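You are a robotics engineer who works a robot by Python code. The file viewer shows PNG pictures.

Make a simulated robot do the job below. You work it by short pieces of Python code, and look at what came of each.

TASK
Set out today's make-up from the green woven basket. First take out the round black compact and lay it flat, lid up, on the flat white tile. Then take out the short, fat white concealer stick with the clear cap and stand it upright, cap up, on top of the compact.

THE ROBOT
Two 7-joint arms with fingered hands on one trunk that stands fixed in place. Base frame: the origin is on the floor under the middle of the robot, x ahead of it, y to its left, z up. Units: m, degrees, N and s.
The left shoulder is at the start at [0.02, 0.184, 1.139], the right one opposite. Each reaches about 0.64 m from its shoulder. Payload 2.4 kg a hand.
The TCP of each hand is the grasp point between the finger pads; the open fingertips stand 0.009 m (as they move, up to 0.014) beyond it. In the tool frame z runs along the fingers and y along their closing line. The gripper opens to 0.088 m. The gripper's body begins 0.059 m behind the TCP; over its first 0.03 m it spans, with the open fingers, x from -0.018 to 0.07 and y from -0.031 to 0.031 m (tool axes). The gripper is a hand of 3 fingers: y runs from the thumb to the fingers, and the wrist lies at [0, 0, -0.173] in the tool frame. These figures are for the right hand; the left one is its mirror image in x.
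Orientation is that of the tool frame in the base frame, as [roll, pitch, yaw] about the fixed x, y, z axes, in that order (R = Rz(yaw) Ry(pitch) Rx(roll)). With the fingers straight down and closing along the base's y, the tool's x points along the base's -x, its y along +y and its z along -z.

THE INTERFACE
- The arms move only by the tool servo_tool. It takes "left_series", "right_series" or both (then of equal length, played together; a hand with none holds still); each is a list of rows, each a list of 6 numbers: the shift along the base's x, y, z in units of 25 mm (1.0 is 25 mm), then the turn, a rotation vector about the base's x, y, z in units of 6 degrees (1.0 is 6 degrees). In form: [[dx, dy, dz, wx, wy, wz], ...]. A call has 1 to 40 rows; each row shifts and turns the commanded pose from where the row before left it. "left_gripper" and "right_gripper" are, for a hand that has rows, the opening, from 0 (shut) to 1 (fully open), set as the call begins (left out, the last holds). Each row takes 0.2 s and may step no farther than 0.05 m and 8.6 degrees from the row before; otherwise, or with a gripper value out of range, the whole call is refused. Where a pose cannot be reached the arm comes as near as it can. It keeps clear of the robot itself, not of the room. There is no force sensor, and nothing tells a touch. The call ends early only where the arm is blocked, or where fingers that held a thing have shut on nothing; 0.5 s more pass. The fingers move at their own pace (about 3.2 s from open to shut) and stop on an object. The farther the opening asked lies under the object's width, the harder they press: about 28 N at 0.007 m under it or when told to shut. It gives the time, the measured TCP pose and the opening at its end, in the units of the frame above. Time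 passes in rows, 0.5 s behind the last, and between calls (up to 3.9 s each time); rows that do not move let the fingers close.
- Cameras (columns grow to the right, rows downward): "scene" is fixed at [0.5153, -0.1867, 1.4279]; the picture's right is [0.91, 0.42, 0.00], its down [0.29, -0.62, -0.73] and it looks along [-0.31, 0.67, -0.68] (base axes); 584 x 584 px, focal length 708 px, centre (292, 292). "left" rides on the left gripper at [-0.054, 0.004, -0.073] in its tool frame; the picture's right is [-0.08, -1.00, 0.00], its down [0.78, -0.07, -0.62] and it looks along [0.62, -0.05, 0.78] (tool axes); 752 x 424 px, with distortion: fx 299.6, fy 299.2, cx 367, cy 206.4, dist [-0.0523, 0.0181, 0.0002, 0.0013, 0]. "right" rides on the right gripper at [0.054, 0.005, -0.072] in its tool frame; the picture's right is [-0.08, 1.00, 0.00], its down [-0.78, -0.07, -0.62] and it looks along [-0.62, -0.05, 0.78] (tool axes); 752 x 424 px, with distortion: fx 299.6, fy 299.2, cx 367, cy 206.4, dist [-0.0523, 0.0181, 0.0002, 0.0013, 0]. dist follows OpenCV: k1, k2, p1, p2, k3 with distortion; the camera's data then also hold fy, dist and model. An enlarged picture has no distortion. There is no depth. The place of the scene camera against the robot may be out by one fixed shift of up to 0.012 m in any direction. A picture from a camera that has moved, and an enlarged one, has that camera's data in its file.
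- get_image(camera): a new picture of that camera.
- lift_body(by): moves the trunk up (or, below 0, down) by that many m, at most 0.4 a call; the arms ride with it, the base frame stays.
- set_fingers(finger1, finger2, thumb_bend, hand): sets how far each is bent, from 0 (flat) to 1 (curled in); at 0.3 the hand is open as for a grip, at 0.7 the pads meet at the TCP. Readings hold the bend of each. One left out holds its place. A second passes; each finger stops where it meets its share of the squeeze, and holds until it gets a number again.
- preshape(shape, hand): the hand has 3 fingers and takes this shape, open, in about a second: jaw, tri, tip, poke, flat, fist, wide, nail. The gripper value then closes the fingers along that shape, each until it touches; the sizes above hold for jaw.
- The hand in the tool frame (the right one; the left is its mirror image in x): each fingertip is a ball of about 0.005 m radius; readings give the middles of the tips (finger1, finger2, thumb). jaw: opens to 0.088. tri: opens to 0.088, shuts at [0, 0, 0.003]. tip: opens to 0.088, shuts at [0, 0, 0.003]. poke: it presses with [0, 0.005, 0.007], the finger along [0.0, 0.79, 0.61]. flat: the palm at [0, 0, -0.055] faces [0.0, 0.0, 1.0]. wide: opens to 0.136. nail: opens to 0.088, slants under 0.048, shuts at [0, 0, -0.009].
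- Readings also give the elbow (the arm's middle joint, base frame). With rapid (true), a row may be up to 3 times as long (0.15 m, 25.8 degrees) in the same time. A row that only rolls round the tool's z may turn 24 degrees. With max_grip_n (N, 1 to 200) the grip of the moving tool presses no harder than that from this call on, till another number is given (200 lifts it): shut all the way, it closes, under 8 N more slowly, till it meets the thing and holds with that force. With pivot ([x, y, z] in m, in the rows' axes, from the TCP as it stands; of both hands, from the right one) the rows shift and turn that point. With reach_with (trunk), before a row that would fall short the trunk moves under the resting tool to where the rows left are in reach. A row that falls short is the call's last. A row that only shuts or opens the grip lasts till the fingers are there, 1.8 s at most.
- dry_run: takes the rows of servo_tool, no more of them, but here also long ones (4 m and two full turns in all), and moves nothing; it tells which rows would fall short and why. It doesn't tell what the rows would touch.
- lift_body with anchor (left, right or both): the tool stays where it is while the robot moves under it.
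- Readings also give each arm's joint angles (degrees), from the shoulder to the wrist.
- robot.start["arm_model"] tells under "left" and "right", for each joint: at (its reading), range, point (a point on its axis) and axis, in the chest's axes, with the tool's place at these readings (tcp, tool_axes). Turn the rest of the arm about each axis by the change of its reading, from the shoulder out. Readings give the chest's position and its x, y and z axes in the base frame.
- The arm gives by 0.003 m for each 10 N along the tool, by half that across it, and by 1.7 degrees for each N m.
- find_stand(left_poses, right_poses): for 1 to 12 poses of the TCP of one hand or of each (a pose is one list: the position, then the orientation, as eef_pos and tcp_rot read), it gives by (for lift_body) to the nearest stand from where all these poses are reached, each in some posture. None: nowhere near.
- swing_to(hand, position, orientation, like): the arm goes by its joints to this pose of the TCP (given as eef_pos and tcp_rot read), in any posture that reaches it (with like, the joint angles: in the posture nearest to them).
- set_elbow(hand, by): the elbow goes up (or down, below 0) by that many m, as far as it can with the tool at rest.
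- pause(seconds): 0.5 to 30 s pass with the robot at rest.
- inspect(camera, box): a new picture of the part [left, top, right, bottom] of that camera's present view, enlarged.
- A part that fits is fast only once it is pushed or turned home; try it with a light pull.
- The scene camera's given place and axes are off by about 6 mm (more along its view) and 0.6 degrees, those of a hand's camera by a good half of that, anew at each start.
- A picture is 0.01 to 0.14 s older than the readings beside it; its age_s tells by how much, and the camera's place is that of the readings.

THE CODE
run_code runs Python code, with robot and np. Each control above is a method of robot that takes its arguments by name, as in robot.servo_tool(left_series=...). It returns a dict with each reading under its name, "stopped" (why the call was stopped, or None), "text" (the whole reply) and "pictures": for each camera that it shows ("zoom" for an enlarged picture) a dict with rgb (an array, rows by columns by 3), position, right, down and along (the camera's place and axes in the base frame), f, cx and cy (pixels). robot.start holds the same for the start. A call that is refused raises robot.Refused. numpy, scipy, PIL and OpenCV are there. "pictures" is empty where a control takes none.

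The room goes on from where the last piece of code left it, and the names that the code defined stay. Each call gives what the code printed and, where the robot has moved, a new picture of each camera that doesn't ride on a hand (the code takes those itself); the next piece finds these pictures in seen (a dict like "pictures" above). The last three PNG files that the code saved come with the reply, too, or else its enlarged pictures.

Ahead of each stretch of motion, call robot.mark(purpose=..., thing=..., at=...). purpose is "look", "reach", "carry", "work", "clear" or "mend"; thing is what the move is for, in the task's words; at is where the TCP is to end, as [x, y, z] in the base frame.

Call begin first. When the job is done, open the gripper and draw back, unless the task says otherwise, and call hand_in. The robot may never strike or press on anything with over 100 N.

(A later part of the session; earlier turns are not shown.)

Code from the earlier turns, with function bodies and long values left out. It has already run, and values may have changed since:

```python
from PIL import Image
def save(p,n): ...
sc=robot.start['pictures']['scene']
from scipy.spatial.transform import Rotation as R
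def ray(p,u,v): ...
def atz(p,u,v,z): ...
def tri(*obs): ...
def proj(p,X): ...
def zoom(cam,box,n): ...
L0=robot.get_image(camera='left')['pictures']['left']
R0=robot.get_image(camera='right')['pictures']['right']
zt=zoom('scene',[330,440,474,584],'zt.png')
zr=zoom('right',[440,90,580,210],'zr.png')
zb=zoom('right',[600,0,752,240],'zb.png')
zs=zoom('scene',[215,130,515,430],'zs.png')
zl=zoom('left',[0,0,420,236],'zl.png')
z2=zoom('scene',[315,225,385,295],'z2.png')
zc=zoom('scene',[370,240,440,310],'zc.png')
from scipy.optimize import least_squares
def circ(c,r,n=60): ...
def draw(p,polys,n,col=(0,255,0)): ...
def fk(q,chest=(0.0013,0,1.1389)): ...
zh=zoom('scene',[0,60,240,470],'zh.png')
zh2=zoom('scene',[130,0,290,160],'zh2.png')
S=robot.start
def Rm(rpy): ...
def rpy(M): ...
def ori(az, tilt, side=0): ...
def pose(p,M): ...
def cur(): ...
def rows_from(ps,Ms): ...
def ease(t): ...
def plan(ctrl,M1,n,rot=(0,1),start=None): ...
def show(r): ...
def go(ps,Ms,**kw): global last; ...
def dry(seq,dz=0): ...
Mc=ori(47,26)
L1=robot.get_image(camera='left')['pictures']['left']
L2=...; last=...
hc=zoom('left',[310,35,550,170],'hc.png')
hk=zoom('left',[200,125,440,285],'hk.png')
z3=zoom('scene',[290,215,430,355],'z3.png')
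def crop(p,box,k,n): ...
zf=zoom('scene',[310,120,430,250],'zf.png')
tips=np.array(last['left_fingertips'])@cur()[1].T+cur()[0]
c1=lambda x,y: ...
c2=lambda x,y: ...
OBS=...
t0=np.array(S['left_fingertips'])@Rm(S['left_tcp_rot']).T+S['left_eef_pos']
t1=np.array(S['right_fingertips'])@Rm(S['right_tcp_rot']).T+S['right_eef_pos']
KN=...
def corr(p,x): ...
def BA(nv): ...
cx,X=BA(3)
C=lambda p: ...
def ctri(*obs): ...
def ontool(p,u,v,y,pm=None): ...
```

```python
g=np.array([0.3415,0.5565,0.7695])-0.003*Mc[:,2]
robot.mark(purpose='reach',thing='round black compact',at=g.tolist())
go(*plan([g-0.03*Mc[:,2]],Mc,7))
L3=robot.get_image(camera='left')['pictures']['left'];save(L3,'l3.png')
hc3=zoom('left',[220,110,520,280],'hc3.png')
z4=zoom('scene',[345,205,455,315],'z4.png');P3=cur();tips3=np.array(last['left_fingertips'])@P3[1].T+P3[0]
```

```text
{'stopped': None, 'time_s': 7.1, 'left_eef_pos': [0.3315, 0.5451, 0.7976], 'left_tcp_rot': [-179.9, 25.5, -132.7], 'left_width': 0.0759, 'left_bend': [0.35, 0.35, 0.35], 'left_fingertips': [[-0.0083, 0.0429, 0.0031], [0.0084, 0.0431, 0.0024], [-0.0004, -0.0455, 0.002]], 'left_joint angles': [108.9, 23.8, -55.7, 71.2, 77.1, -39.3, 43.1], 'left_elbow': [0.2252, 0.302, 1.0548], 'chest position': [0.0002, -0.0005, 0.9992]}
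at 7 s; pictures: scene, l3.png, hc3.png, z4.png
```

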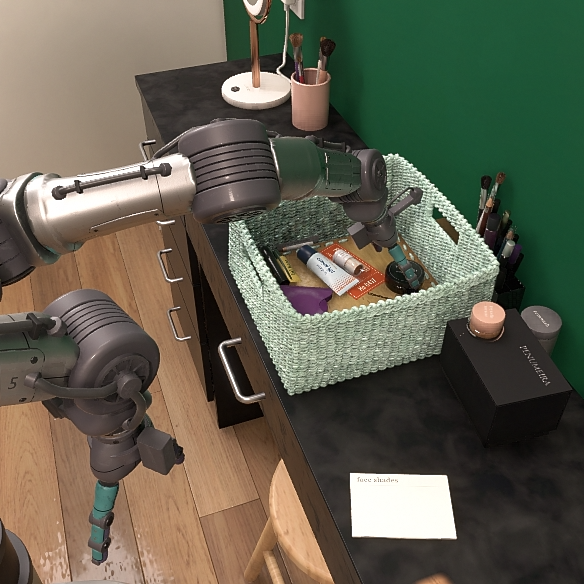

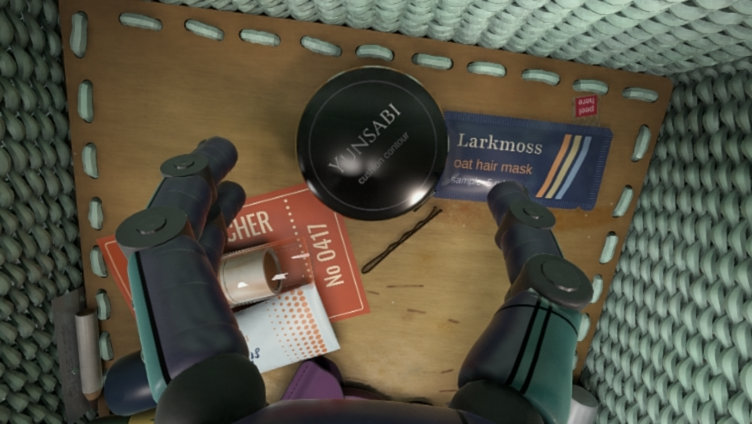

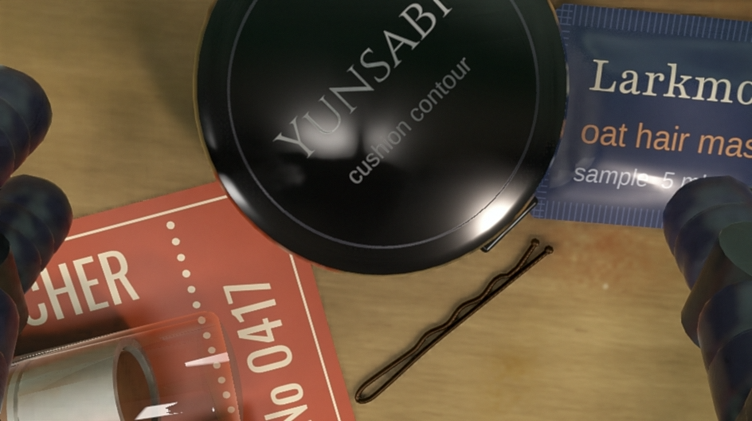

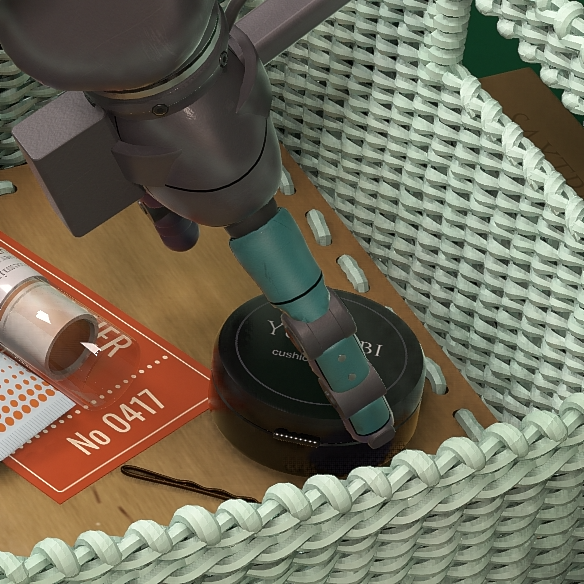

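```python
for p in (L3,hc3):p['cam']=1;p['view']=3
z4['cam']=0
OBS['pin'].append((hc3,358,400));OBS['Y'].append((hc3,307,154));OBS['clasp'].append((hc3,513,226));OBS['pin2'].append((hc3,542,246))
OBS['vc'].append((L3,370.5,314));OBS['cn'].append((L3,340,347));OBS['cf'].append((L3,315,283));OBS['peel'].append((L3,586,106));OBS['sach'].append((L3,592,209))
KN+=[(tips3[2],z4,375,431),(tips3[1],z4,180,233)]
cx,X=BA(4)
print(proj(C(z4),tips3))
e=np.array([atz(C(L3),*q,X['cc'][2]-0.007) for q in[(296,145),(449,145),(373,66),(370,221)]]);print(e,e.mean(0))
hk3=zoom('left',[200,200,400,370],'hk3.png');hk3['cam']=1;hk3['view']=3
draw(C(L3),[circ(X['cc']-[0,0,0.007],0.0278),circ(X['cc'],0.0222)],'l3.png')
```

```text
cost 21.39055550268722 67
[[ 0.0002  0.004   0.0104  0.0067 -0.0033  0.0003]
 [-0.0016 -0.0006  0.0009 -0.0001 -0.0016 -0.0054]
 [-0.0003  0.0028  0.0008 -0.005  -0.0013  0.0021]
 [-0.     -0.      0.     -0.      0.0001  0.    ]
 [-0.     -0.     -0.0001  0.0002 -0.0001  0.0011]
 [ 0.0002 -0.     -0.0006  0.0005 -0.0004  0.0007]
 [-0.0003  0.0002  0.0006 -0.0003  0.001  -0.0006]]
tA [0.3849 0.24   0.7511] [0.0014 0.0021 0.0031]
tB [0.4812 0.2809 0.7521] [0.0014 0.0018 0.0024]
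tC [0.5107 0.213  0.7525] [0.0016 0.0018 0.0025]
tD [0.4141 0.1712 0.753 ] [0.0015 0.0016 0.0025]
rim [0.1036 0.5079 0.8739] [0.0043 0.0047 0.0092]
vc [0.2928 0.4951 0.7581] [0.0011 0.0019 0.0019]
pin [0.3031 0.5138 0.7579] [0.0011 0.0019 0.002 ]
cc [0.3412 0.5579 0.7783] [0.001  0.002  0.0019]
Y [0.327  0.5567 0.7784] [0.001  0.002  0.0019]
I [0.3538 0.564  0.7797] [0.001  0.002  0.0019]
clasp [0.3442 0.5277 0.7728] [0.0013 0.0021 0.0024]
cn [0.2704 0.4905 0.7594] [0.0011 0.0018 0.0019]
cf [0.2852 0.5256 0.764 ] [0.0011 0.0019 0.0019]
bc [0.2838 0.6743 0.756 ] [0.002  0.0055 0.009 ]
peel [0.423  0.5135 0.7572] [0.0015 0.0021 0.0027]
sach [0.4034 0.4717 0.7572] [0.0013 0.0021 0.0024]
pin2 [0.3473 0.5159 0.7556] [0.0011 0.002  0.0029]
[[232.1786 203.9392]
 [177.955  236.885 ]
 [372.7493 424.1024]]
[[0.3192 0.5744 0.7713]
 [0.3638 0.5393 0.7713]
 [0.3583 0.5785 0.7713]
 [0.3226 0.5345 0.7713]] [0.341  0.5567 0.7713]
at 7 s; pictures: hk3.png, l3.png
```

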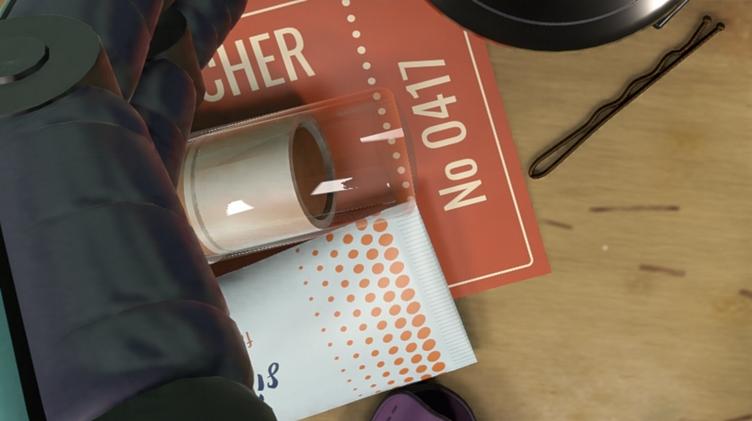

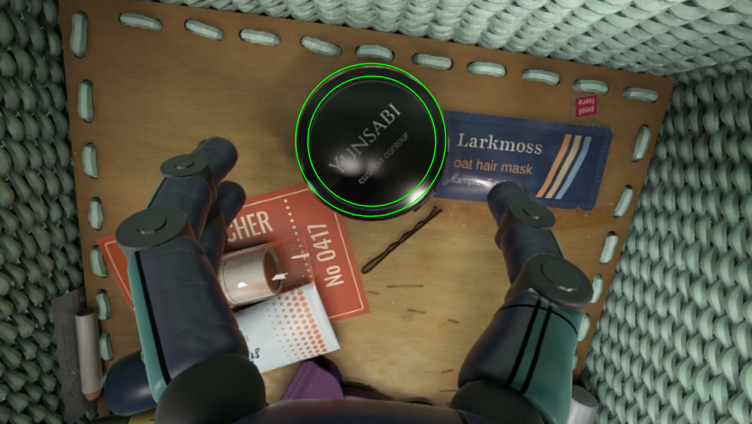

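```python
g=np.array([0.3403,0.5562,0.7708])
go(*plan([g],Mc,4))
if last['stopped'] is None:
    last=robot.servo_tool(left_series=[[0]*6],left_gripper=0.45,max_grip_n=14);show(last)
L4=robot.get_image(camera='left')['pictures']['left'];save(L4,'l4.png');L4['cam']=1
z5=zoom('scene',[345,205,455,315],'z5.png');z5['cam']=0;P4=cur()
```

```text
{'stopped': None, 'time_s': 8.6, 'left_eef_pos': [0.3414, 0.5562, 0.7713], 'left_tcp_rot': [179.9, 26.1, -133.2], 'left_width': 0.0759, 'left_bend': [0.35, 0.35, 0.35], 'left_fingertips': [[-0.0083, 0.0429, 0.0031], [0.0084, 0.0431, 0.0024], [-0.0004, -0.0455, 0.002]], 'left_joint angles': [102.0, 27.5, -52.7, 62.1, 77.0, -38.3, 46.5], 'left_elbow': [0.2213, 0.3137, 1.0269], 'chest position': [0.0003, -0.0004, 0.9992]}
{'stopped': None, 'time_s': 10.0, 'left_eef_pos': [0.3413, 0.5563, 0.7712], 'left_tcp_rot': [179.9, 26.1, -133.2], 'left_width': 0.0472, 'left_bend': [0.51, 0.5, 0.47], 'left_fingertips': [[-0.0077, 0.0257, 0.0046], [0.0076, 0.028, 0.0029], [0.0002, -0.0331, 0.003]], 'left_joint angles': [102.0, 27.5, -52.7, 62.1, 76.9, -38.3, 46.6], 'left_elbow': [0.2213, 0.3137, 1.0269], 'chest position': [0.0002, -0.0004, 0.9992]}
at 10 s; pictures: scene, l4.png, z5.png
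```

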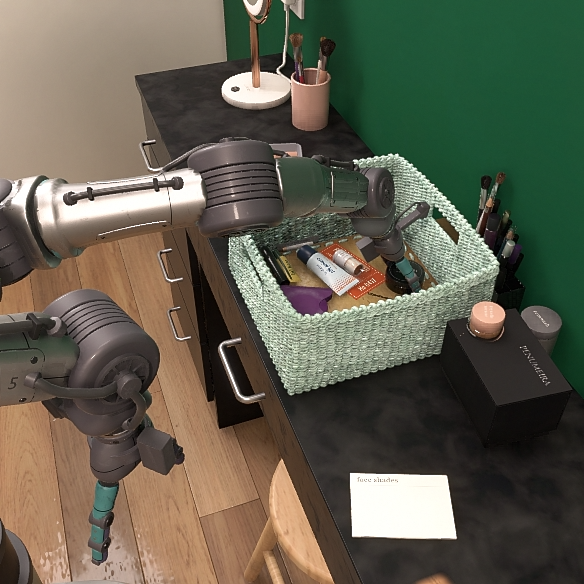

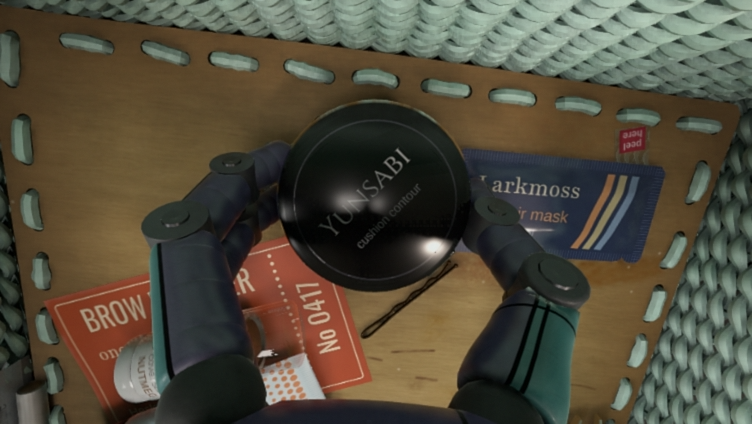

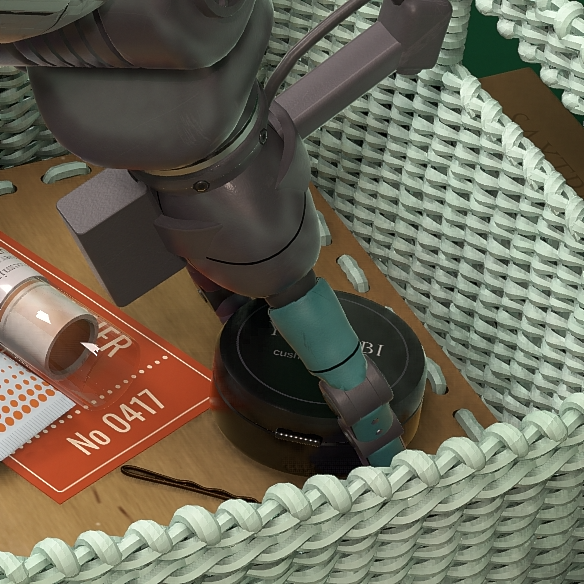

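```python
tile=np.mean([X[k] for k in('tA','tB','tC','tD')],0);print(tile, atz(C(sc),487,445,0.75),atz(C(sc),441,362,0.75))
robot.mark(purpose='carry',thing='round black compact',at=[float(tile[0]),float(tile[1]),0.766])
pl=plan([(0.341,0.556,0.84),(0.325,0.53,0.90),(0.338,0.495,0.925)],ori(42,26),10)
go(*pl)
L5=robot.get_image(camera='left')['pictures']['left'];save(L5,'l5.png');L5['cam']=1;P5=cur()
Mp=ori(12,26)
pl=plan([(0.375,0.39,0.965),(tile[0],tile[1],0.95),(tile[0],tile[1],0.795)],Mp,14)
print(np.array(pl[0]));print(robot.dry_run(left_series=rows_from(*pl))['text'])
```

```text
[0.4477 0.2263 0.7522] [0.5113 0.3402 0.75  ] [0.4289 0.4403 0.75  ]
{'stopped': None, 'time_s': 12.4, 'left_eef_pos': [0.3368, 0.4944, 0.9246], 'left_tcp_rot': [180.0, 26.3, -137.9], 'left_width': 0.0466, 'left_bend': [0.51, 0.5, 0.47], 'left_fingertips': [[-0.0077, 0.0257, 0.0046], [0.0076, 0.028, 0.0029], [0.0002, -0.0331, 0.003]], 'left_joint angles': [126.2, 6.7, -68.7, 84.6, 68.7, -52.1, 45.1], 'left_elbow': [0.2138, 0.238, 1.1276], 'chest position': [0.0009, 0.0006, 0.9985]}
[[0.3368 0.4944 0.9246]
 [0.3386 0.4895 0.9264]
 [0.3437 0.4758 0.931 ]
 [0.3519 0.4544 0.9367]
 [0.3629 0.4267 0.9415]
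 [0.3761 0.3942 0.9437]
 [0.3907 0.3588 0.9416]
 [0.406  0.3227 0.9336]
 [0.4205 0.2888 0.9181]
 [0.4326 0.2607 0.895 ]
 [0.441  0.2416 0.867 ]
 [0.4455 0.2314 0.839 ]
 [0.4473 0.2273 0.8158]
 [0.4477 0.2263 0.8005]
 [0.4477 0.2263 0.795 ]]
every row is in reach
left fingertips at the last pose, as now bent (base frame): [[0.451, 0.254, 0.795], [0.436, 0.253, 0.789], [0.456, 0.195, 0.792]]
at 12 s; pictures: scene, l5.png
```

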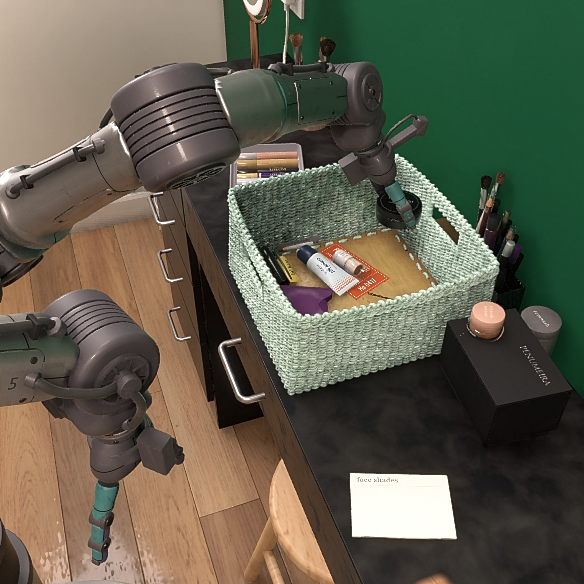

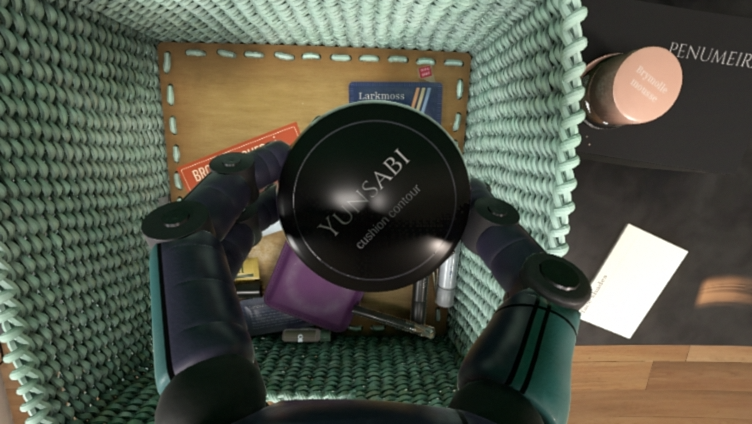

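```python
ht5=zoom('left',[560,210,720,350],'ht5.png');ht5['cam']=1;ht5['view']=4;L5['view']=4
go(*pl)
L6=robot.get_image(camera='left')['pictures']['left'];save(L6,'l6.png');L6['cam']=1;L6['view']=5;P6=cur()
z6=zoom('scene',[330,410,474,554],'z6.png');z6['cam']=0
```

```text
{'stopped': None, 'time_s': 15.5, 'left_eef_pos': [0.4483, 0.227, 0.7952], 'left_tcp_rot': [179.9, 25.8, -167.9], 'left_width': 0.0466, 'left_bend': [0.51, 0.5, 0.47], 'left_fingertips': [[-0.0077, 0.0257, 0.0046], [0.0076, 0.028, 0.0029], [0.0002, -0.0331, 0.003]], 'left_joint angles': [124.8, -7.2, -13.8, 91.7, 48.5, -12.6, 57.8], 'left_elbow': [0.2313, 0.1587, 1.1127], 'chest position': [-0.0, 0.0006, 0.9986]}
at 16 s; pictures: scene, ht5.png, l6.png, z6.png
```

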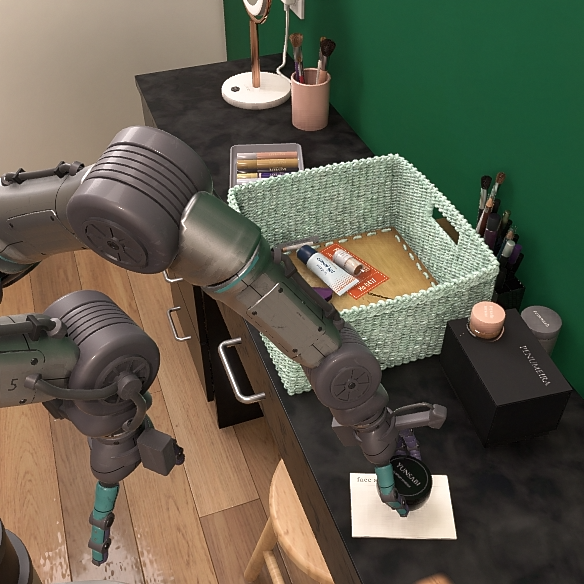

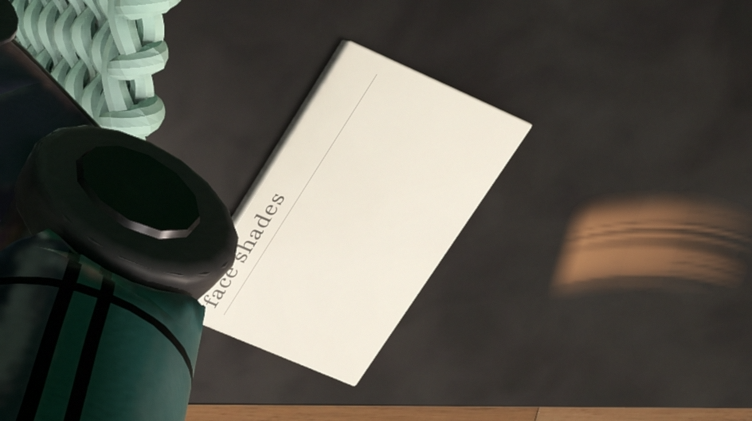

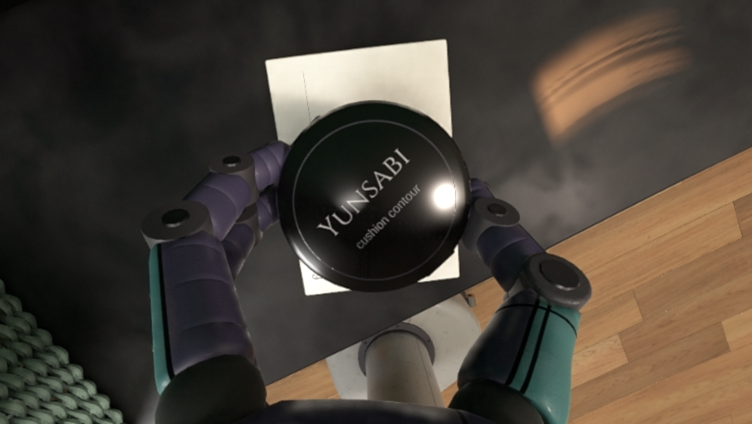

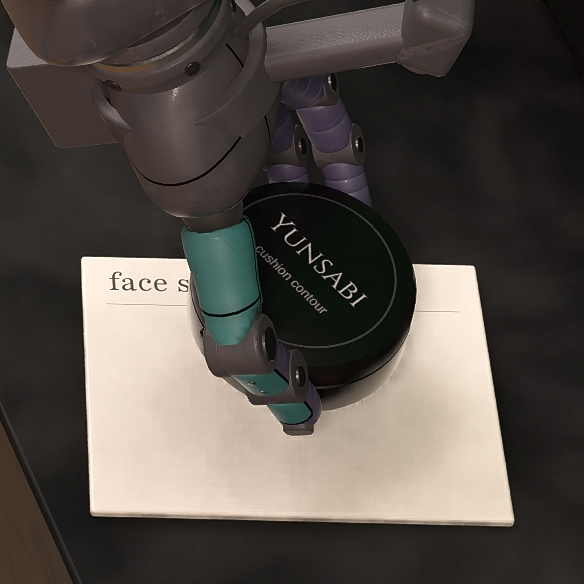

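```python
OBS['tA'].append((L6,305.5,295));OBS['tB']+=[(L6,265.5,60),(ht5,348,41)];OBS['tC']+=[(L6,446,40),(ht5,532,125)];OBS['tD']+=[(L6,458.5,276.5),(ht5,356,386)]
OBS['Y6']=[(z6,279,228),(L6,337,237)];OBS['I6']=[(z6,366,297),(L6,399,150)]
cx,X=BA(6)
tile=np.mean([X[k] for k in('tA','tB','tC','tD')],0);print(tile)
print('held centre',atz(C(L6),375,200,X['Y6'][2]))
print('in tool', P4[1].T@(X['Y']-P4[0]),P6[1].T@(X['Y6']-P6[0]),P4[1].T@(X['I']-P4[0]),P6[1].T@(X['I6']-P6[0]))
```

```text
cost 27.05795799665352 83
[[ 0.0011  0.0025  0.0083  0.0047 -0.0043 -0.001 ]
 [-0.0007  0.0001  0.0003  0.0014 -0.0016 -0.0086]
 [-0.0003  0.0034  0.0019 -0.0061 -0.0019  0.002 ]
 [-0.     -0.      0.     -0.      0.0001  0.    ]
 [-0.     -0.0002 -0.0001  0.0002  0.0001  0.0005]
 [ 0.0002 -0.0001 -0.0007  0.0005 -0.0004  0.0006]
 [-0.0003  0.0004  0.0005 -0.0001  0.001  -0.0009]
 [ 0.0005  0.0003 -0.      0.0012 -0.0015  0.0013]
 [-0.0005 -0.0001  0.0003 -0.0003  0.0016  0.0004]]
tA [0.386  0.2386 0.7525] [0.0011 0.0014 0.0021]
tB [0.4825 0.2804 0.7523] [0.0012 0.0016 0.0019]
tC [0.5117 0.2126 0.7525] [0.0013 0.0015 0.002 ]
tD [0.4156 0.1709 0.7527] [0.0012 0.0013 0.002 ]
rim [0.1033 0.5075 0.8736] [0.0043 0.0046 0.0093]
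vc [0.2933 0.4943 0.7584] [0.0009 0.0015 0.0017]
pin [0.3036 0.5131 0.7582] [0.0009 0.0016 0.0018]
cc [0.3416 0.5573 0.7786] [0.0009 0.0017 0.0017]
Y [0.3274 0.5561 0.7787] [0.0009 0.0017 0.0016]
I [0.3542 0.5635 0.7799] [0.0009 0.0017 0.0017]
clasp [0.3447 0.527  0.7731] [0.0012 0.0018 0.0022]
cn [0.2709 0.4897 0.7597] [0.0009 0.0015 0.0017]
cf [0.2856 0.5248 0.7643] [0.0009 0.0016 0.0017]
bc [0.2838 0.6739 0.7563] [0.0019 0.0054 0.009 ]
peel [0.4235 0.5132 0.7577] [0.0015 0.0018 0.0025]
sach [0.4041 0.4713 0.7576] [0.0012 0.0018 0.0023]
pin2 [0.3478 0.5153 0.756 ] [0.001  0.0017 0.0028]
Y6 [0.4372 0.2333 0.8068] [0.0011 0.0014 0.0019]
I6 [0.4636 0.2244 0.805 ] [0.0012 0.0014 0.0019]
[0.4489 0.2256 0.7525]
held centre [0.4496 0.2266 0.8068]
in tool [ 0.0054  0.01   -0.011 ] [ 0.0036  0.0085 -0.0145] [-0.0165 -0.0045 -0.0016] [-0.0173 -0.0058 -0.0025]
at 16 s; pictures: none, as the robot has not moved
```

```python
go(*plan([(0.4478,0.2262,0.7642)],Mp,6))
L7=robot.get_image(camera='left')['pictures']['left'];save(L7,'l7.png')
z7=zoom('scene',[350,445,460,555],'z7.png');z7['cam']=0
z8=zoom('scene',[290,220,380,310],'z8.png');z8['cam']=0
```

```text
{'stopped': None, 'time_s': 17.2, 'left_eef_pos': [0.4473, 0.2271, 0.7657], 'left_tcp_rot': [180.0, 26.0, -167.9], 'left_width': 0.0463, 'left_bend': [0.51, 0.5, 0.47], 'left_fingertips': [[-0.0077, 0.0257, 0.0046], [0.008, 0.0276, 0.0035], [0.0002, -0.0331, 0.003]], 'left_joint angles': [120.0, -3.8, -10.2, 90.1, 48.6, -7.0, 55.4], 'left_elbow': [0.2406, 0.1731, 1.0983], 'chest position': [-0.0003, 0.0005, 0.9986]}
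at 17 s; pictures: scene, l7.png, z7.png, z8.png
```

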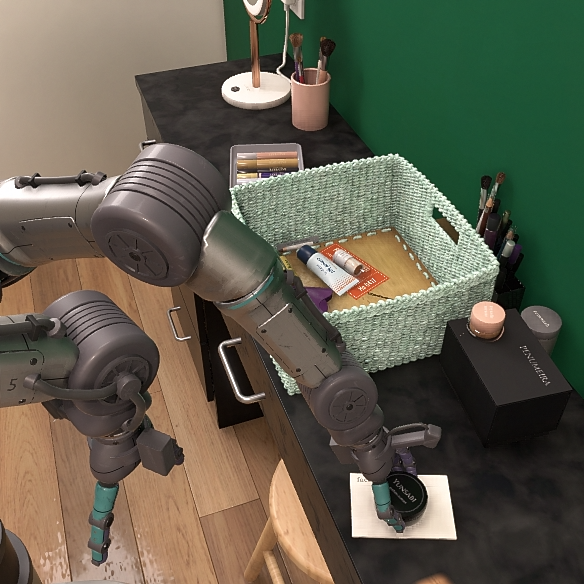

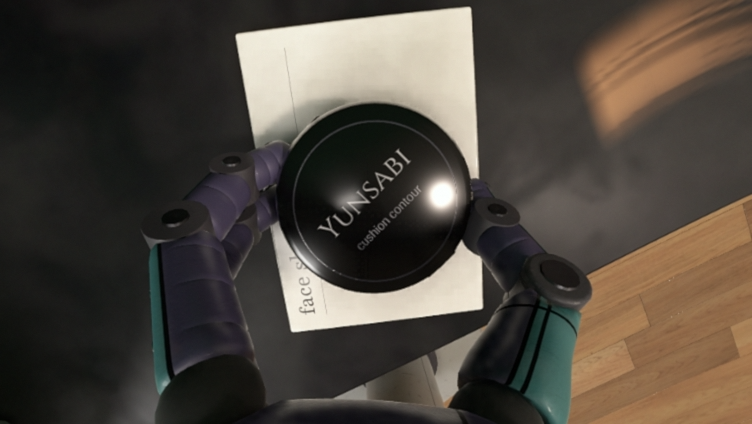

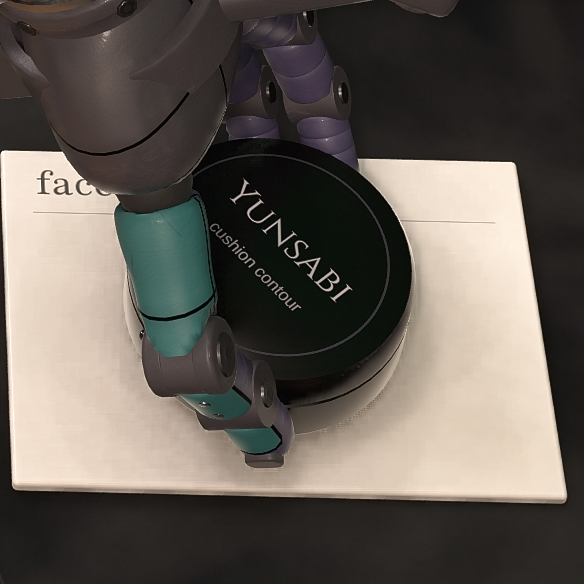

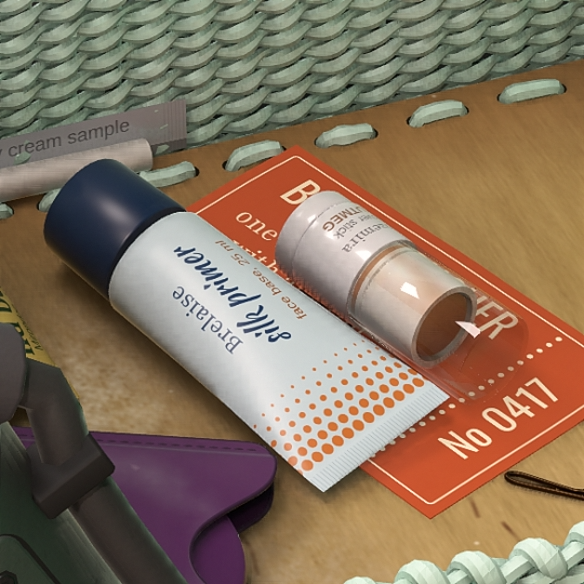

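```python
print('inner mouth',ctri((z2,362,378),(hk3,313,170)))
def ring(c,a,r,n=50):
    a=a/np.linalg.norm(a);u=np.cross(a,[0.1,0.2,1]);u/=np.linalg.norm(u);v=np.cross(a,u);t=np.linspace(0,2*np.pi,n)[:,None];return c+r*(np.cos(t)*u+np.sin(t)*v)
sil=[(z2,232,207),(z2,312,263),(z2,158,302),(z2,236,360),(hk,228,150),(hk,313,124),(hk,252,229),(hk,336,210),(hk3,200,132),(hk3,375,88),(hk3,215,262),(hk3,300,237)]
def rs(x):
    a=np.array([np.cos(x[2]),np.sin(x[2]),0]);c=np.array([0.26,x[0],x[1]]);r=[]
    for p,u,v in sil:
        o,d=ray(C(p),u,v);n=np.cross(a,d);n/=np.linalg.norm(n);r.append(abs((o-c)@n)-x[3])
    return np.array(r)
s=least_squares(rs,[0.547,0.769,-0.4,0.012],x_scale=0.01);print(s.x,np.degrees(s.x[2]),s.fun)
ka=np.array([np.cos(s.x[2]),np.sin(s.x[2]),0]);kc=np.array([0.26,s.x[0],s.x[1]]);kr=s.x[3];kn=np.array([-ka[1],ka[0],0])
rg=[ring(kc+t*ka,ka,kr) for t in(-0.023,0.001,0.036)]
draw(C(z2),rg,'a.png');draw(C(hk),rg,'b.png')
K=lambda P:np.array([(P-kc)@ka,(P-kc)@kn,P[2]])
print('crimp',K(X['cf']),K(X['cn']))
for z in(0.764,0.769):print(z,[K(atz(C(hk),*q,z)) for q in[(135,310),(208,280),(240,262),(290,242),(340,223),(400,200)]])
print('near edge',[K(atz(C(hk),*q,0.767)) for q in[(150,400),(245,378),(340,353)]])
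print('text B',K(ctri((z8,233,353),(hk,366,322))[0]),'r',K(ctri((z8,176,250),(hk,257,341))[0]))
```

```text
inner mouth (array([0.2776, 0.5416, 0.7683]), [0.0, 0.0])
[ 0.5497  0.7695 -0.4054  0.0106] -23.225889619814435 [-0.     -0.0004 -0.0006  0.0001 -0.0003  0.0003 -0.0003  0.0007  0.0004
  0.0001  0.0003 -0.0002]
crimp [ 0.0334 -0.0128  0.7643] [ 0.0337 -0.0509  0.7597]
0.764 [array([-0.0621, -0.024 ,  0.764 ]), array([-0.0408, -0.0214,  0.764 ]), array([-0.031, -0.019,  0.764]), array([-0.0167, -0.0173,  0.764 ]), array([-0.0025, -0.0159,  0.764 ]), array([ 0.0144, -0.0142,  0.764 ])]
0.769 [array([-0.0595, -0.023 ,  0.769 ]), array([-0.0386, -0.0204,  0.769 ]), array([-0.0291, -0.018 ,  0.769 ]), array([-0.0151, -0.0164,  0.769 ]), array([-0.0013, -0.0151,  0.769 ]), array([ 0.0152, -0.0134,  0.769 ])]
near edge [array([-0.0658, -0.0485,  0.767 ]), array([-0.0393, -0.0494,  0.767 ]), array([-0.0127, -0.0496,  0.767 ])]
text B [-0.0029 -0.0422  0.7703] r [-0.0277 -0.0363  0.7805]
at 17 s; pictures: a.png, b.png
```

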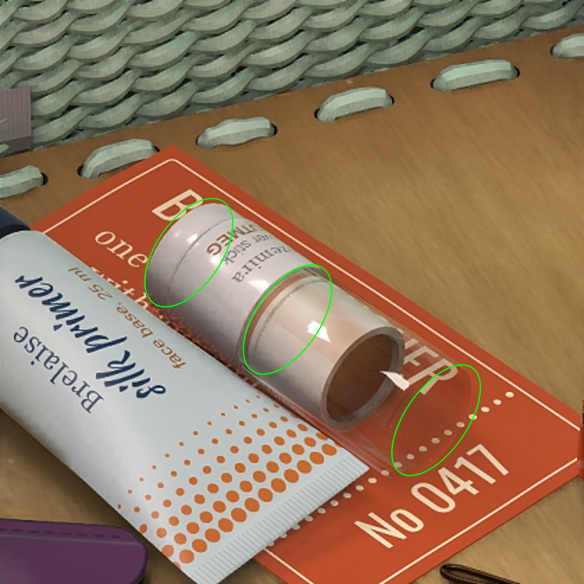

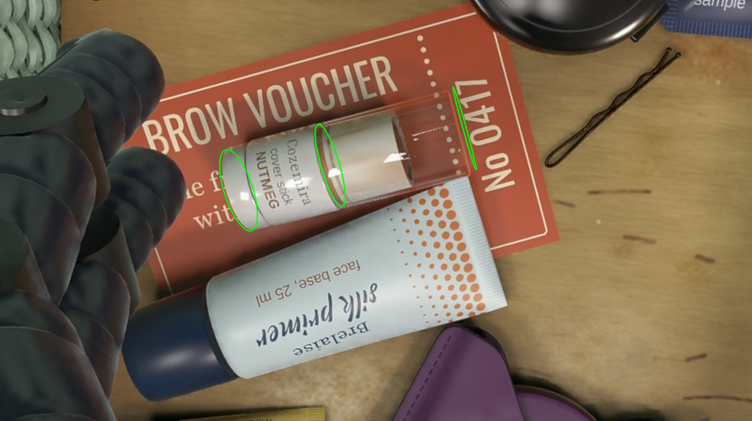

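```python
Mk=ori(-23.2,-15,5)
gk=kc+(-0.002)*ka+0.005*kn;gk[2]=0.769;gk=gk-0.003*Mk[:,2]
print(gk)
print(dry([((0.44,0.23,0.90),Mp),((0.28,0.51,0.93),Mk),(gk,Mk),((0.28,0.51,0.94),Mk),((0.45,0.26,0.93),ori(10,75)),((0.449,0.226,0.795),ori(10,75))])['text'])
robot.mark(purpose='clear',thing='round black compact',at=[0.433,0.226,0.83])
ps,Ms=plan([(0.433,0.226,0.83)],Mp,5)
go([ps[0]]*3+list(ps),[Ms[0]]*3+Ms,left_gripper=0.82)
L8=robot.get_image(camera='left')['pictures']['left'];save(L8,'l8.png');L8['cam']=1;L8['view']=6
hc8=zoom('left',[260,40,480,200],'hc8.png');hc8['cam']=1;hc8['view']=6
pre=gk+np.array([0,0,0.035])+0.004*ka-0.004*kn
pl=plan([(0.41,0.23,1.02),(0.27,0.53,1.06),pre],Mk,20,rot=(0,0.8))
print(np.array(pl[0]));print(robot.dry_run(left_series=rows_from(*pl))['text'])
```

```text
[0.2607 0.5546 0.7719]
every row is in reach
left fingertips at the last pose, as now bent (base frame): [[0.45, 0.252, 0.8], [0.445, 0.252, 0.785], [0.457, 0.193, 0.793]]
{'stopped': None, 'time_s': 20.5, 'left_eef_pos': [0.4339, 0.2258, 0.8285], 'left_tcp_rot': [-179.7, 26.0, -167.8], 'left_width': 0.072, 'left_bend': [0.37, 0.38, 0.37], 'left_fingertips': [[-0.0075, 0.0416, 0.0033], [0.007, 0.041, 0.0032], [0.0, -0.043, 0.0033]], 'left_joint angles': [132.9, -8.2, -13.9, 98.4, 47.8, -14.3, 57.6], 'left_elbow': [0.2101, 0.1581, 1.1417], 'chest position': [-0.0, 0.0005, 0.9985]}
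[[0.4339 0.2258 0.8285]
 [0.4334 0.2259 0.8324]
 [0.4317 0.2268 0.8437]
 [0.4284 0.2296 0.8611]
 [0.4229 0.2361 0.8832]
 [0.4147 0.248  0.9079]
 [0.4033 0.2664 0.9325]
 [0.3892 0.2912 0.9543]
 [0.3729 0.3217 0.9712]
 [0.3551 0.3561 0.9816]
 [0.3368 0.3926 0.9844]
 [0.3189 0.429  0.9788]
 [0.3026 0.4629 0.9648]
 [0.289  0.4918 0.9435]
 [0.2786 0.5141 0.9172]
 [0.2715 0.5296 0.8893]
 [0.2671 0.5394 0.8628]
 [0.2646 0.545  0.8398]
 [0.2635 0.5478 0.8222]
 [0.263  0.549  0.8108]
 [0.2628 0.5493 0.8069]]
every row is in reach
left fingertips at the last pose, as now bent (base frame): [[0.285, 0.584, 0.804], [0.27, 0.589, 0.809], [0.245, 0.511, 0.8]]
at 20 s; pictures: scene, l8.png, hc8.png
```

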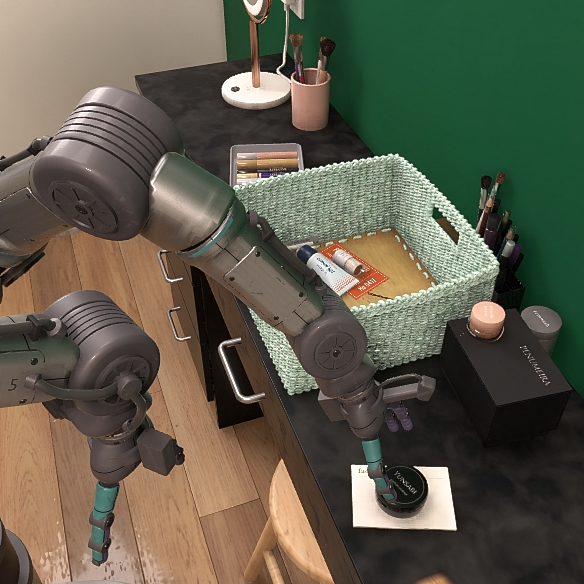

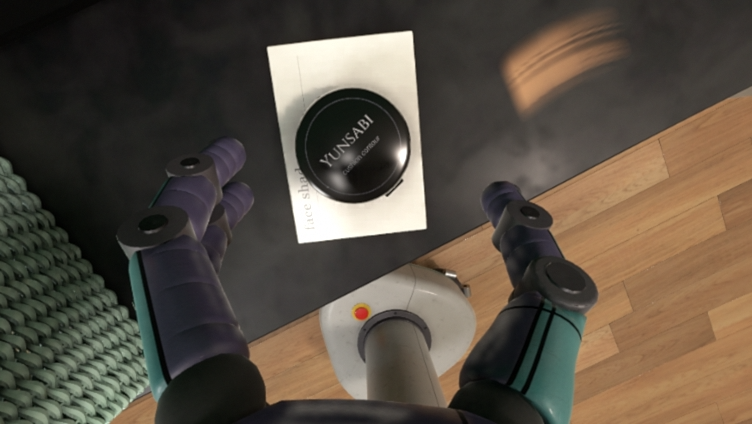

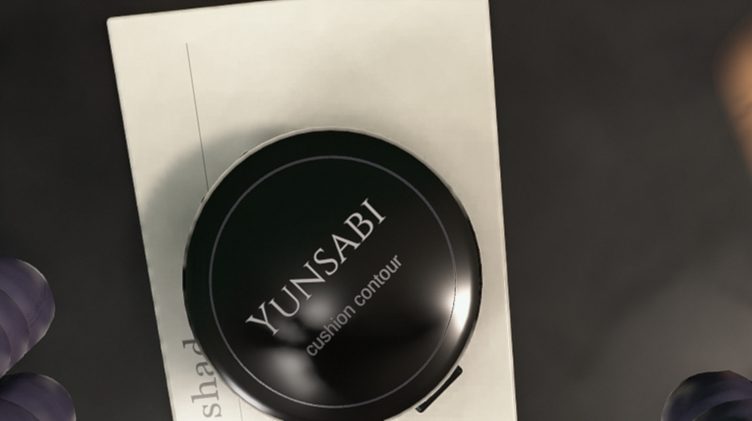

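```python
robot.mark(purpose='reach',thing='white concealer stick',at=gk.tolist())
pre=gk+np.array([0,0,0.028])-0.001*kn
pl=plan([(0.41,0.23,1.00),(0.262,0.54,1.04),pre],Mk,19,rot=(0,0.8))
print(np.array(pl[0])[5:13])
go(*pl,left_gripper=0.32)
L9=robot.get_image(camera='left')['pictures']['left'];save(L9,'l9.png');L9['cam']=1;L9['view']=7;P9=cur()
hk9=zoom('left',[250,90,490,260],'hk9.png');hk9['cam']=1;hk9['view']=7
z9=zoom('scene',[290,195,400,305],'z9.png');z9['cam']=0
tips9=np.array(last['left_fingertips'])@P9[1].T+P9[0];print([K(t) for t in tips9])
```

```text
[[0.4094 0.256  0.9096]
 [0.3958 0.2789 0.9317]
 [0.3795 0.308  0.9499]
 [0.3615 0.3418 0.9624]
 [0.3426 0.3785 0.9683]
 [0.3238 0.4162 0.9666]
 [0.306  0.4527 0.9569]
 [0.2904 0.4853 0.9392]]
{'stopped': None, 'time_s': 24.6, 'left_eef_pos': [0.2597, 0.5535, 0.7986], 'left_tcp_rot': [174.8, -14.6, 157.7], 'left_width': 0.0279, 'left_bend': [0.58, 0.57, 0.57], 'left_fingertips': [[-0.0082, 0.0181, 0.0039], [0.0078, 0.0188, 0.003], [-0.0001, -0.0207, 0.0029]], 'left_joint angles': [116.2, 40.0, -36.2, 52.4, 2.4, -57.9, 16.2], 'left_elbow': [0.1829, 0.3492, 1.0539], 'chest position': [-0.0001, 0.0007, 0.9986]}
[array([0.0053, 0.0218, 0.7944]), array([-0.0099,  0.0222,  0.7993]), array([-0.0025, -0.017 ,  0.794 ])]
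at 25 s; pictures: scene, l9.png, hk9.png, z9.png
```

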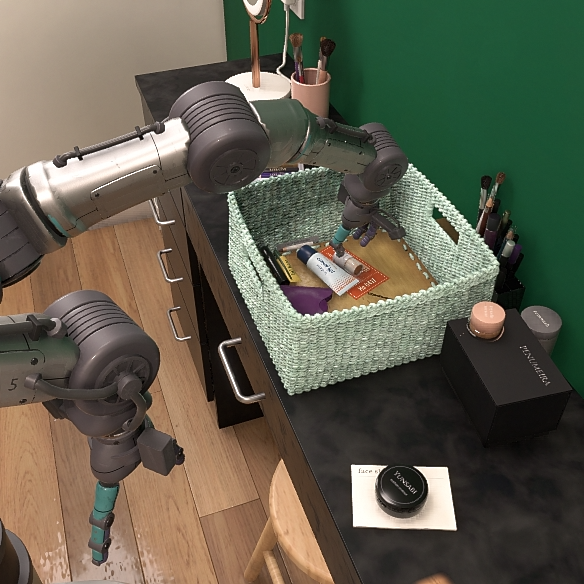

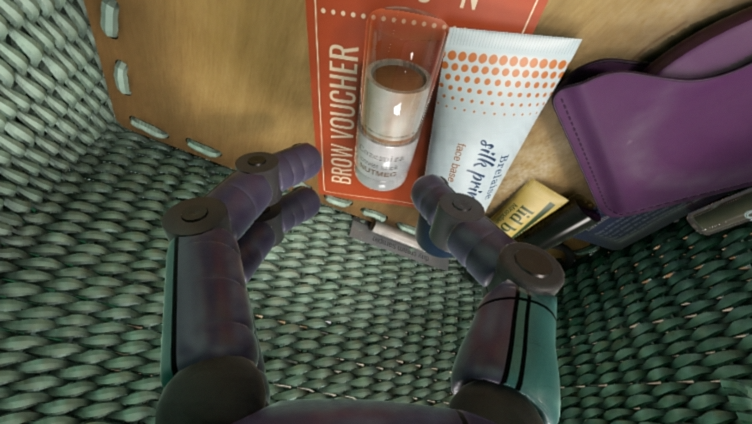

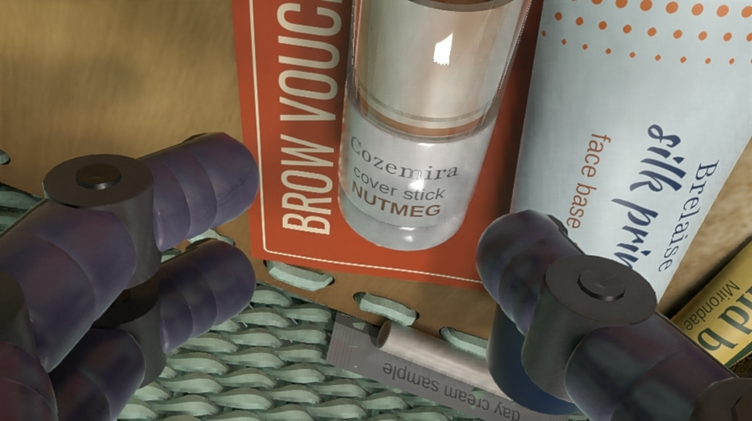

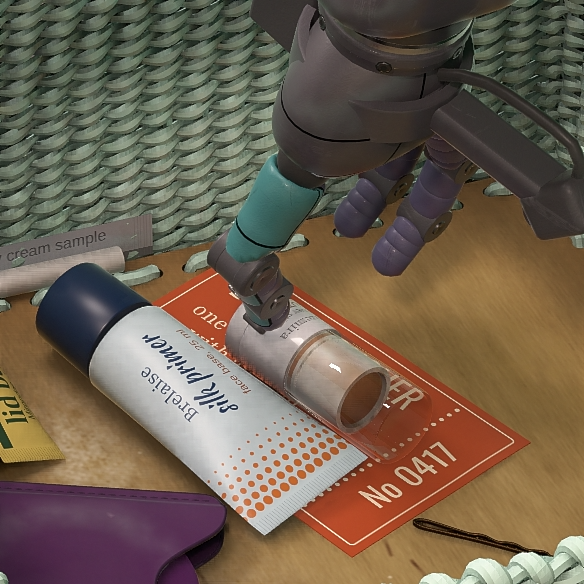

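```python
OBS['cn'].append((L9,581,39.5));OBS['cf'].append((L9,449.5,27.5))
OBS['mouth']=[(z2,362,378),(hk3,313,170),(L9,398.5,76.5)]
zq=zoom('scene',[345,440,465,560],'zq.png');zq['cam']=0
KN+=[(tips9[0],z9,391,259),(tips9[1],z9,352,221),(tips9[2],z9,262,316)]
cx,X=BA(8)
print(proj(C(z9),tips9),proj(C(hk9),tips9))
sil+=[(hk9,339,195),(hk9,346,90),(hk9,467,215),(hk9,499,105)]
s=least_squares(rs,s.x,x_scale=0.01);print(s.x,np.degrees(s.x[2]),s.fun)
ka=np.array([np.cos(s.x[2]),np.sin(s.x[2]),0]);kc=np.array([0.26,s.x[0],s.x[1]]);kr=s.x[3];kn=np.array([-ka[1],ka[0],0])
draw(C(L9),[ring(kc+t*ka,ka,kr) for t in(-0.023,0.001,0.034)]+[ring(t,L9['along'],0.005) for t in tips9],'l9.png')
print([K(t) for t in tips9]);print([K(atz(C(hk9),*q,0.766)) for q in[(510,200),(528,100),(543,10)]])
```

```text
cost 29.73354007946043 96
[[ 0.0003  0.0029  0.0074  0.0048 -0.003  -0.0002]
 [ 0.0008  0.0003  0.0002  0.0014 -0.0026 -0.0073]
 [-0.0006  0.0036  0.002  -0.0064 -0.0028  0.0023]
 [-0.     -0.      0.     -0.      0.0001  0.    ]
 [-0.     -0.0001 -0.0001  0.0002 -0.0001  0.0005]
 [ 0.0002  0.     -0.0007  0.0006 -0.0004  0.0006]
 [-0.0004  0.0005  0.0006 -0.      0.0012 -0.0006]
 [ 0.0005  0.0003 -0.      0.0012 -0.0016  0.0013]
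 [-0.0005  0.0002  0.0004  0.0002  0.0015  0.0005]
 [-0.     -0.     -0.      0.     -0.     -0.    ]
 [-0.0006 -0.0005 -0.     -0.0004  0.0006 -0.0002]]
tA [0.3863 0.2378 0.7527] [0.001  0.0012 0.002 ]
tB [0.4829 0.2794 0.7526] [0.001  0.0013 0.0018]
tC [0.512  0.2117 0.7528] [0.0011 0.0012 0.0019]
tD [0.4159 0.17   0.753 ] [0.001  0.0011 0.0019]
rim [0.1039 0.506  0.8747] [0.0042 0.0045 0.0092]
vc [0.2941 0.4936 0.7589] [0.0007 0.0012 0.0016]
pin [0.3044 0.5123 0.7586] [0.0007 0.0013 0.0016]
cc [0.3425 0.5564 0.7791] [0.0007 0.0013 0.0015]
Y [0.3282 0.5552 0.7792] [0.0006 0.0013 0.0015]
I [0.3551 0.5626 0.7805] [0.0007 0.0014 0.0015]
clasp [0.3454 0.5262 0.7736] [0.001  0.0016 0.0021]
cn [0.2717 0.4889 0.7602] [0.0007 0.0012 0.0016]
cf [0.2866 0.5242 0.7649] [0.0007 0.0012 0.0016]
bc [0.2849 0.6731 0.7567] [0.0018 0.0052 0.009 ]
peel [0.4243 0.5122 0.7579] [0.0013 0.0015 0.0025]
sach [0.4048 0.4703 0.7578] [0.001  0.0015 0.0022]
pin2 [0.3486 0.5144 0.7564] [0.0007 0.0014 0.0027]
Y6 [0.4375 0.2323 0.8072] [0.001  0.0012 0.0019]
I6 [0.4639 0.2234 0.8054] [0.001  0.0012 0.0018]
mouth [0.2784 0.5407 0.7689] [0.0007 0.0013 0.0015]
[[388.1087 262.169 ]
 [349.1192 220.4734]
 [263.1102 311.4568]] [[224.1855 174.5103]
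 [221.9507 283.9902]
 [530.826  258.535 ]]
[ 0.5493  0.77   -0.4063  0.0107] -23.279667311026007 [-0.     -0.0004 -0.0006 -0.     -0.0003  0.0003 -0.0004  0.0005  0.0004
  0.0001  0.0001 -0.0004 -0.     -0.      0.0002  0.0005]
[array([0.0051, 0.0223, 0.7944]), array([-0.0101,  0.0226,  0.7993]), array([-0.0027, -0.0166,  0.794 ])]
[array([-0.0204, -0.0181,  0.766 ]), array([ 0.0004, -0.0159,  0.766 ]), array([ 0.0148, -0.0142,  0.766 ])]
at 25 s; pictures: zq.png, l9.png
```

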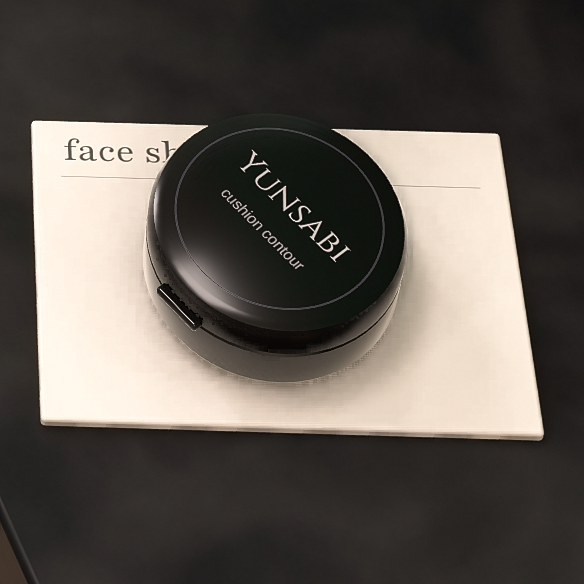

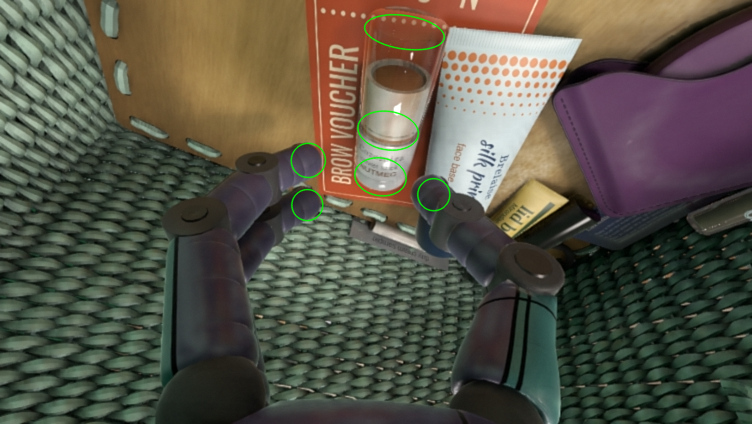

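```python
p0=cur()[0];Z=np.array([0,0,1.])
f=lambda t,n,z:p0+t*ka+n*kn+z*Z
robot.mark(purpose='reach',thing='white concealer stick',at=f(0.001,0.0058,-0.0265).tolist())
go(*plan([f(0.001,0,-0.017),f(0.001,0.001,-0.020),f(0.001,0.0058,-0.0265)],Mk,7))
La=robot.get_image(camera='left')['pictures']['left'];save(La,'la.png');La['cam']=1
if last['stopped'] is None:
    last=robot.servo_tool(left_series=[[0]*6],left_gripper=0.1,max_grip_n=9);show(last)
Lb=robot.get_image(camera='left')['pictures']['left'];save(Lb,'lb.png');Lb['cam']=1;Pb=cur()
zb2=zoom('scene',[290,195,400,305],'zb2.png');zb2['cam']=0
```

```text
{'stopped': None, 'time_s': 26.1, 'left_eef_pos': [0.2631, 0.5578, 0.7728], 'left_tcp_rot': [174.9, -15.4, 158.1], 'left_width': 0.0279, 'left_bend': [0.58, 0.57, 0.57], 'left_fingertips': [[-0.0082, 0.0181, 0.0039], [0.0078, 0.0188, 0.003], [-0.0001, -0.0207, 0.0029]], 'left_joint angles': [107.1, 42.2, -31.8, 44.6, 3.8, -59.3, 17.4], 'left_elbow': [0.1878, 0.3565, 1.0254], 'chest position': [-0.0, 0.0007, 0.9985]}
{'stopped': None, 'time_s': 27.5, 'left_eef_pos': [0.2632, 0.5578, 0.7728], 'left_tcp_rot': [174.8, -15.5, 158.1], 'left_width': 0.0193, 'left_bend': [0.62, 0.62, 0.61], 'left_fingertips': [[-0.0084, 0.0144, 0.0025], [0.0084, 0.0142, 0.0029], [-0.0003, -0.0145, 0.0018]], 'left_joint angles': [107.2, 42.2, -31.8, 44.7, 3.8, -59.2, 17.4], 'left_elbow': [0.1878, 0.3565, 1.0254], 'chest position': [-0.0001, 0.0007, 0.9985]}
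at 28 s; pictures: scene, la.png, lb.png, zb2.png
```

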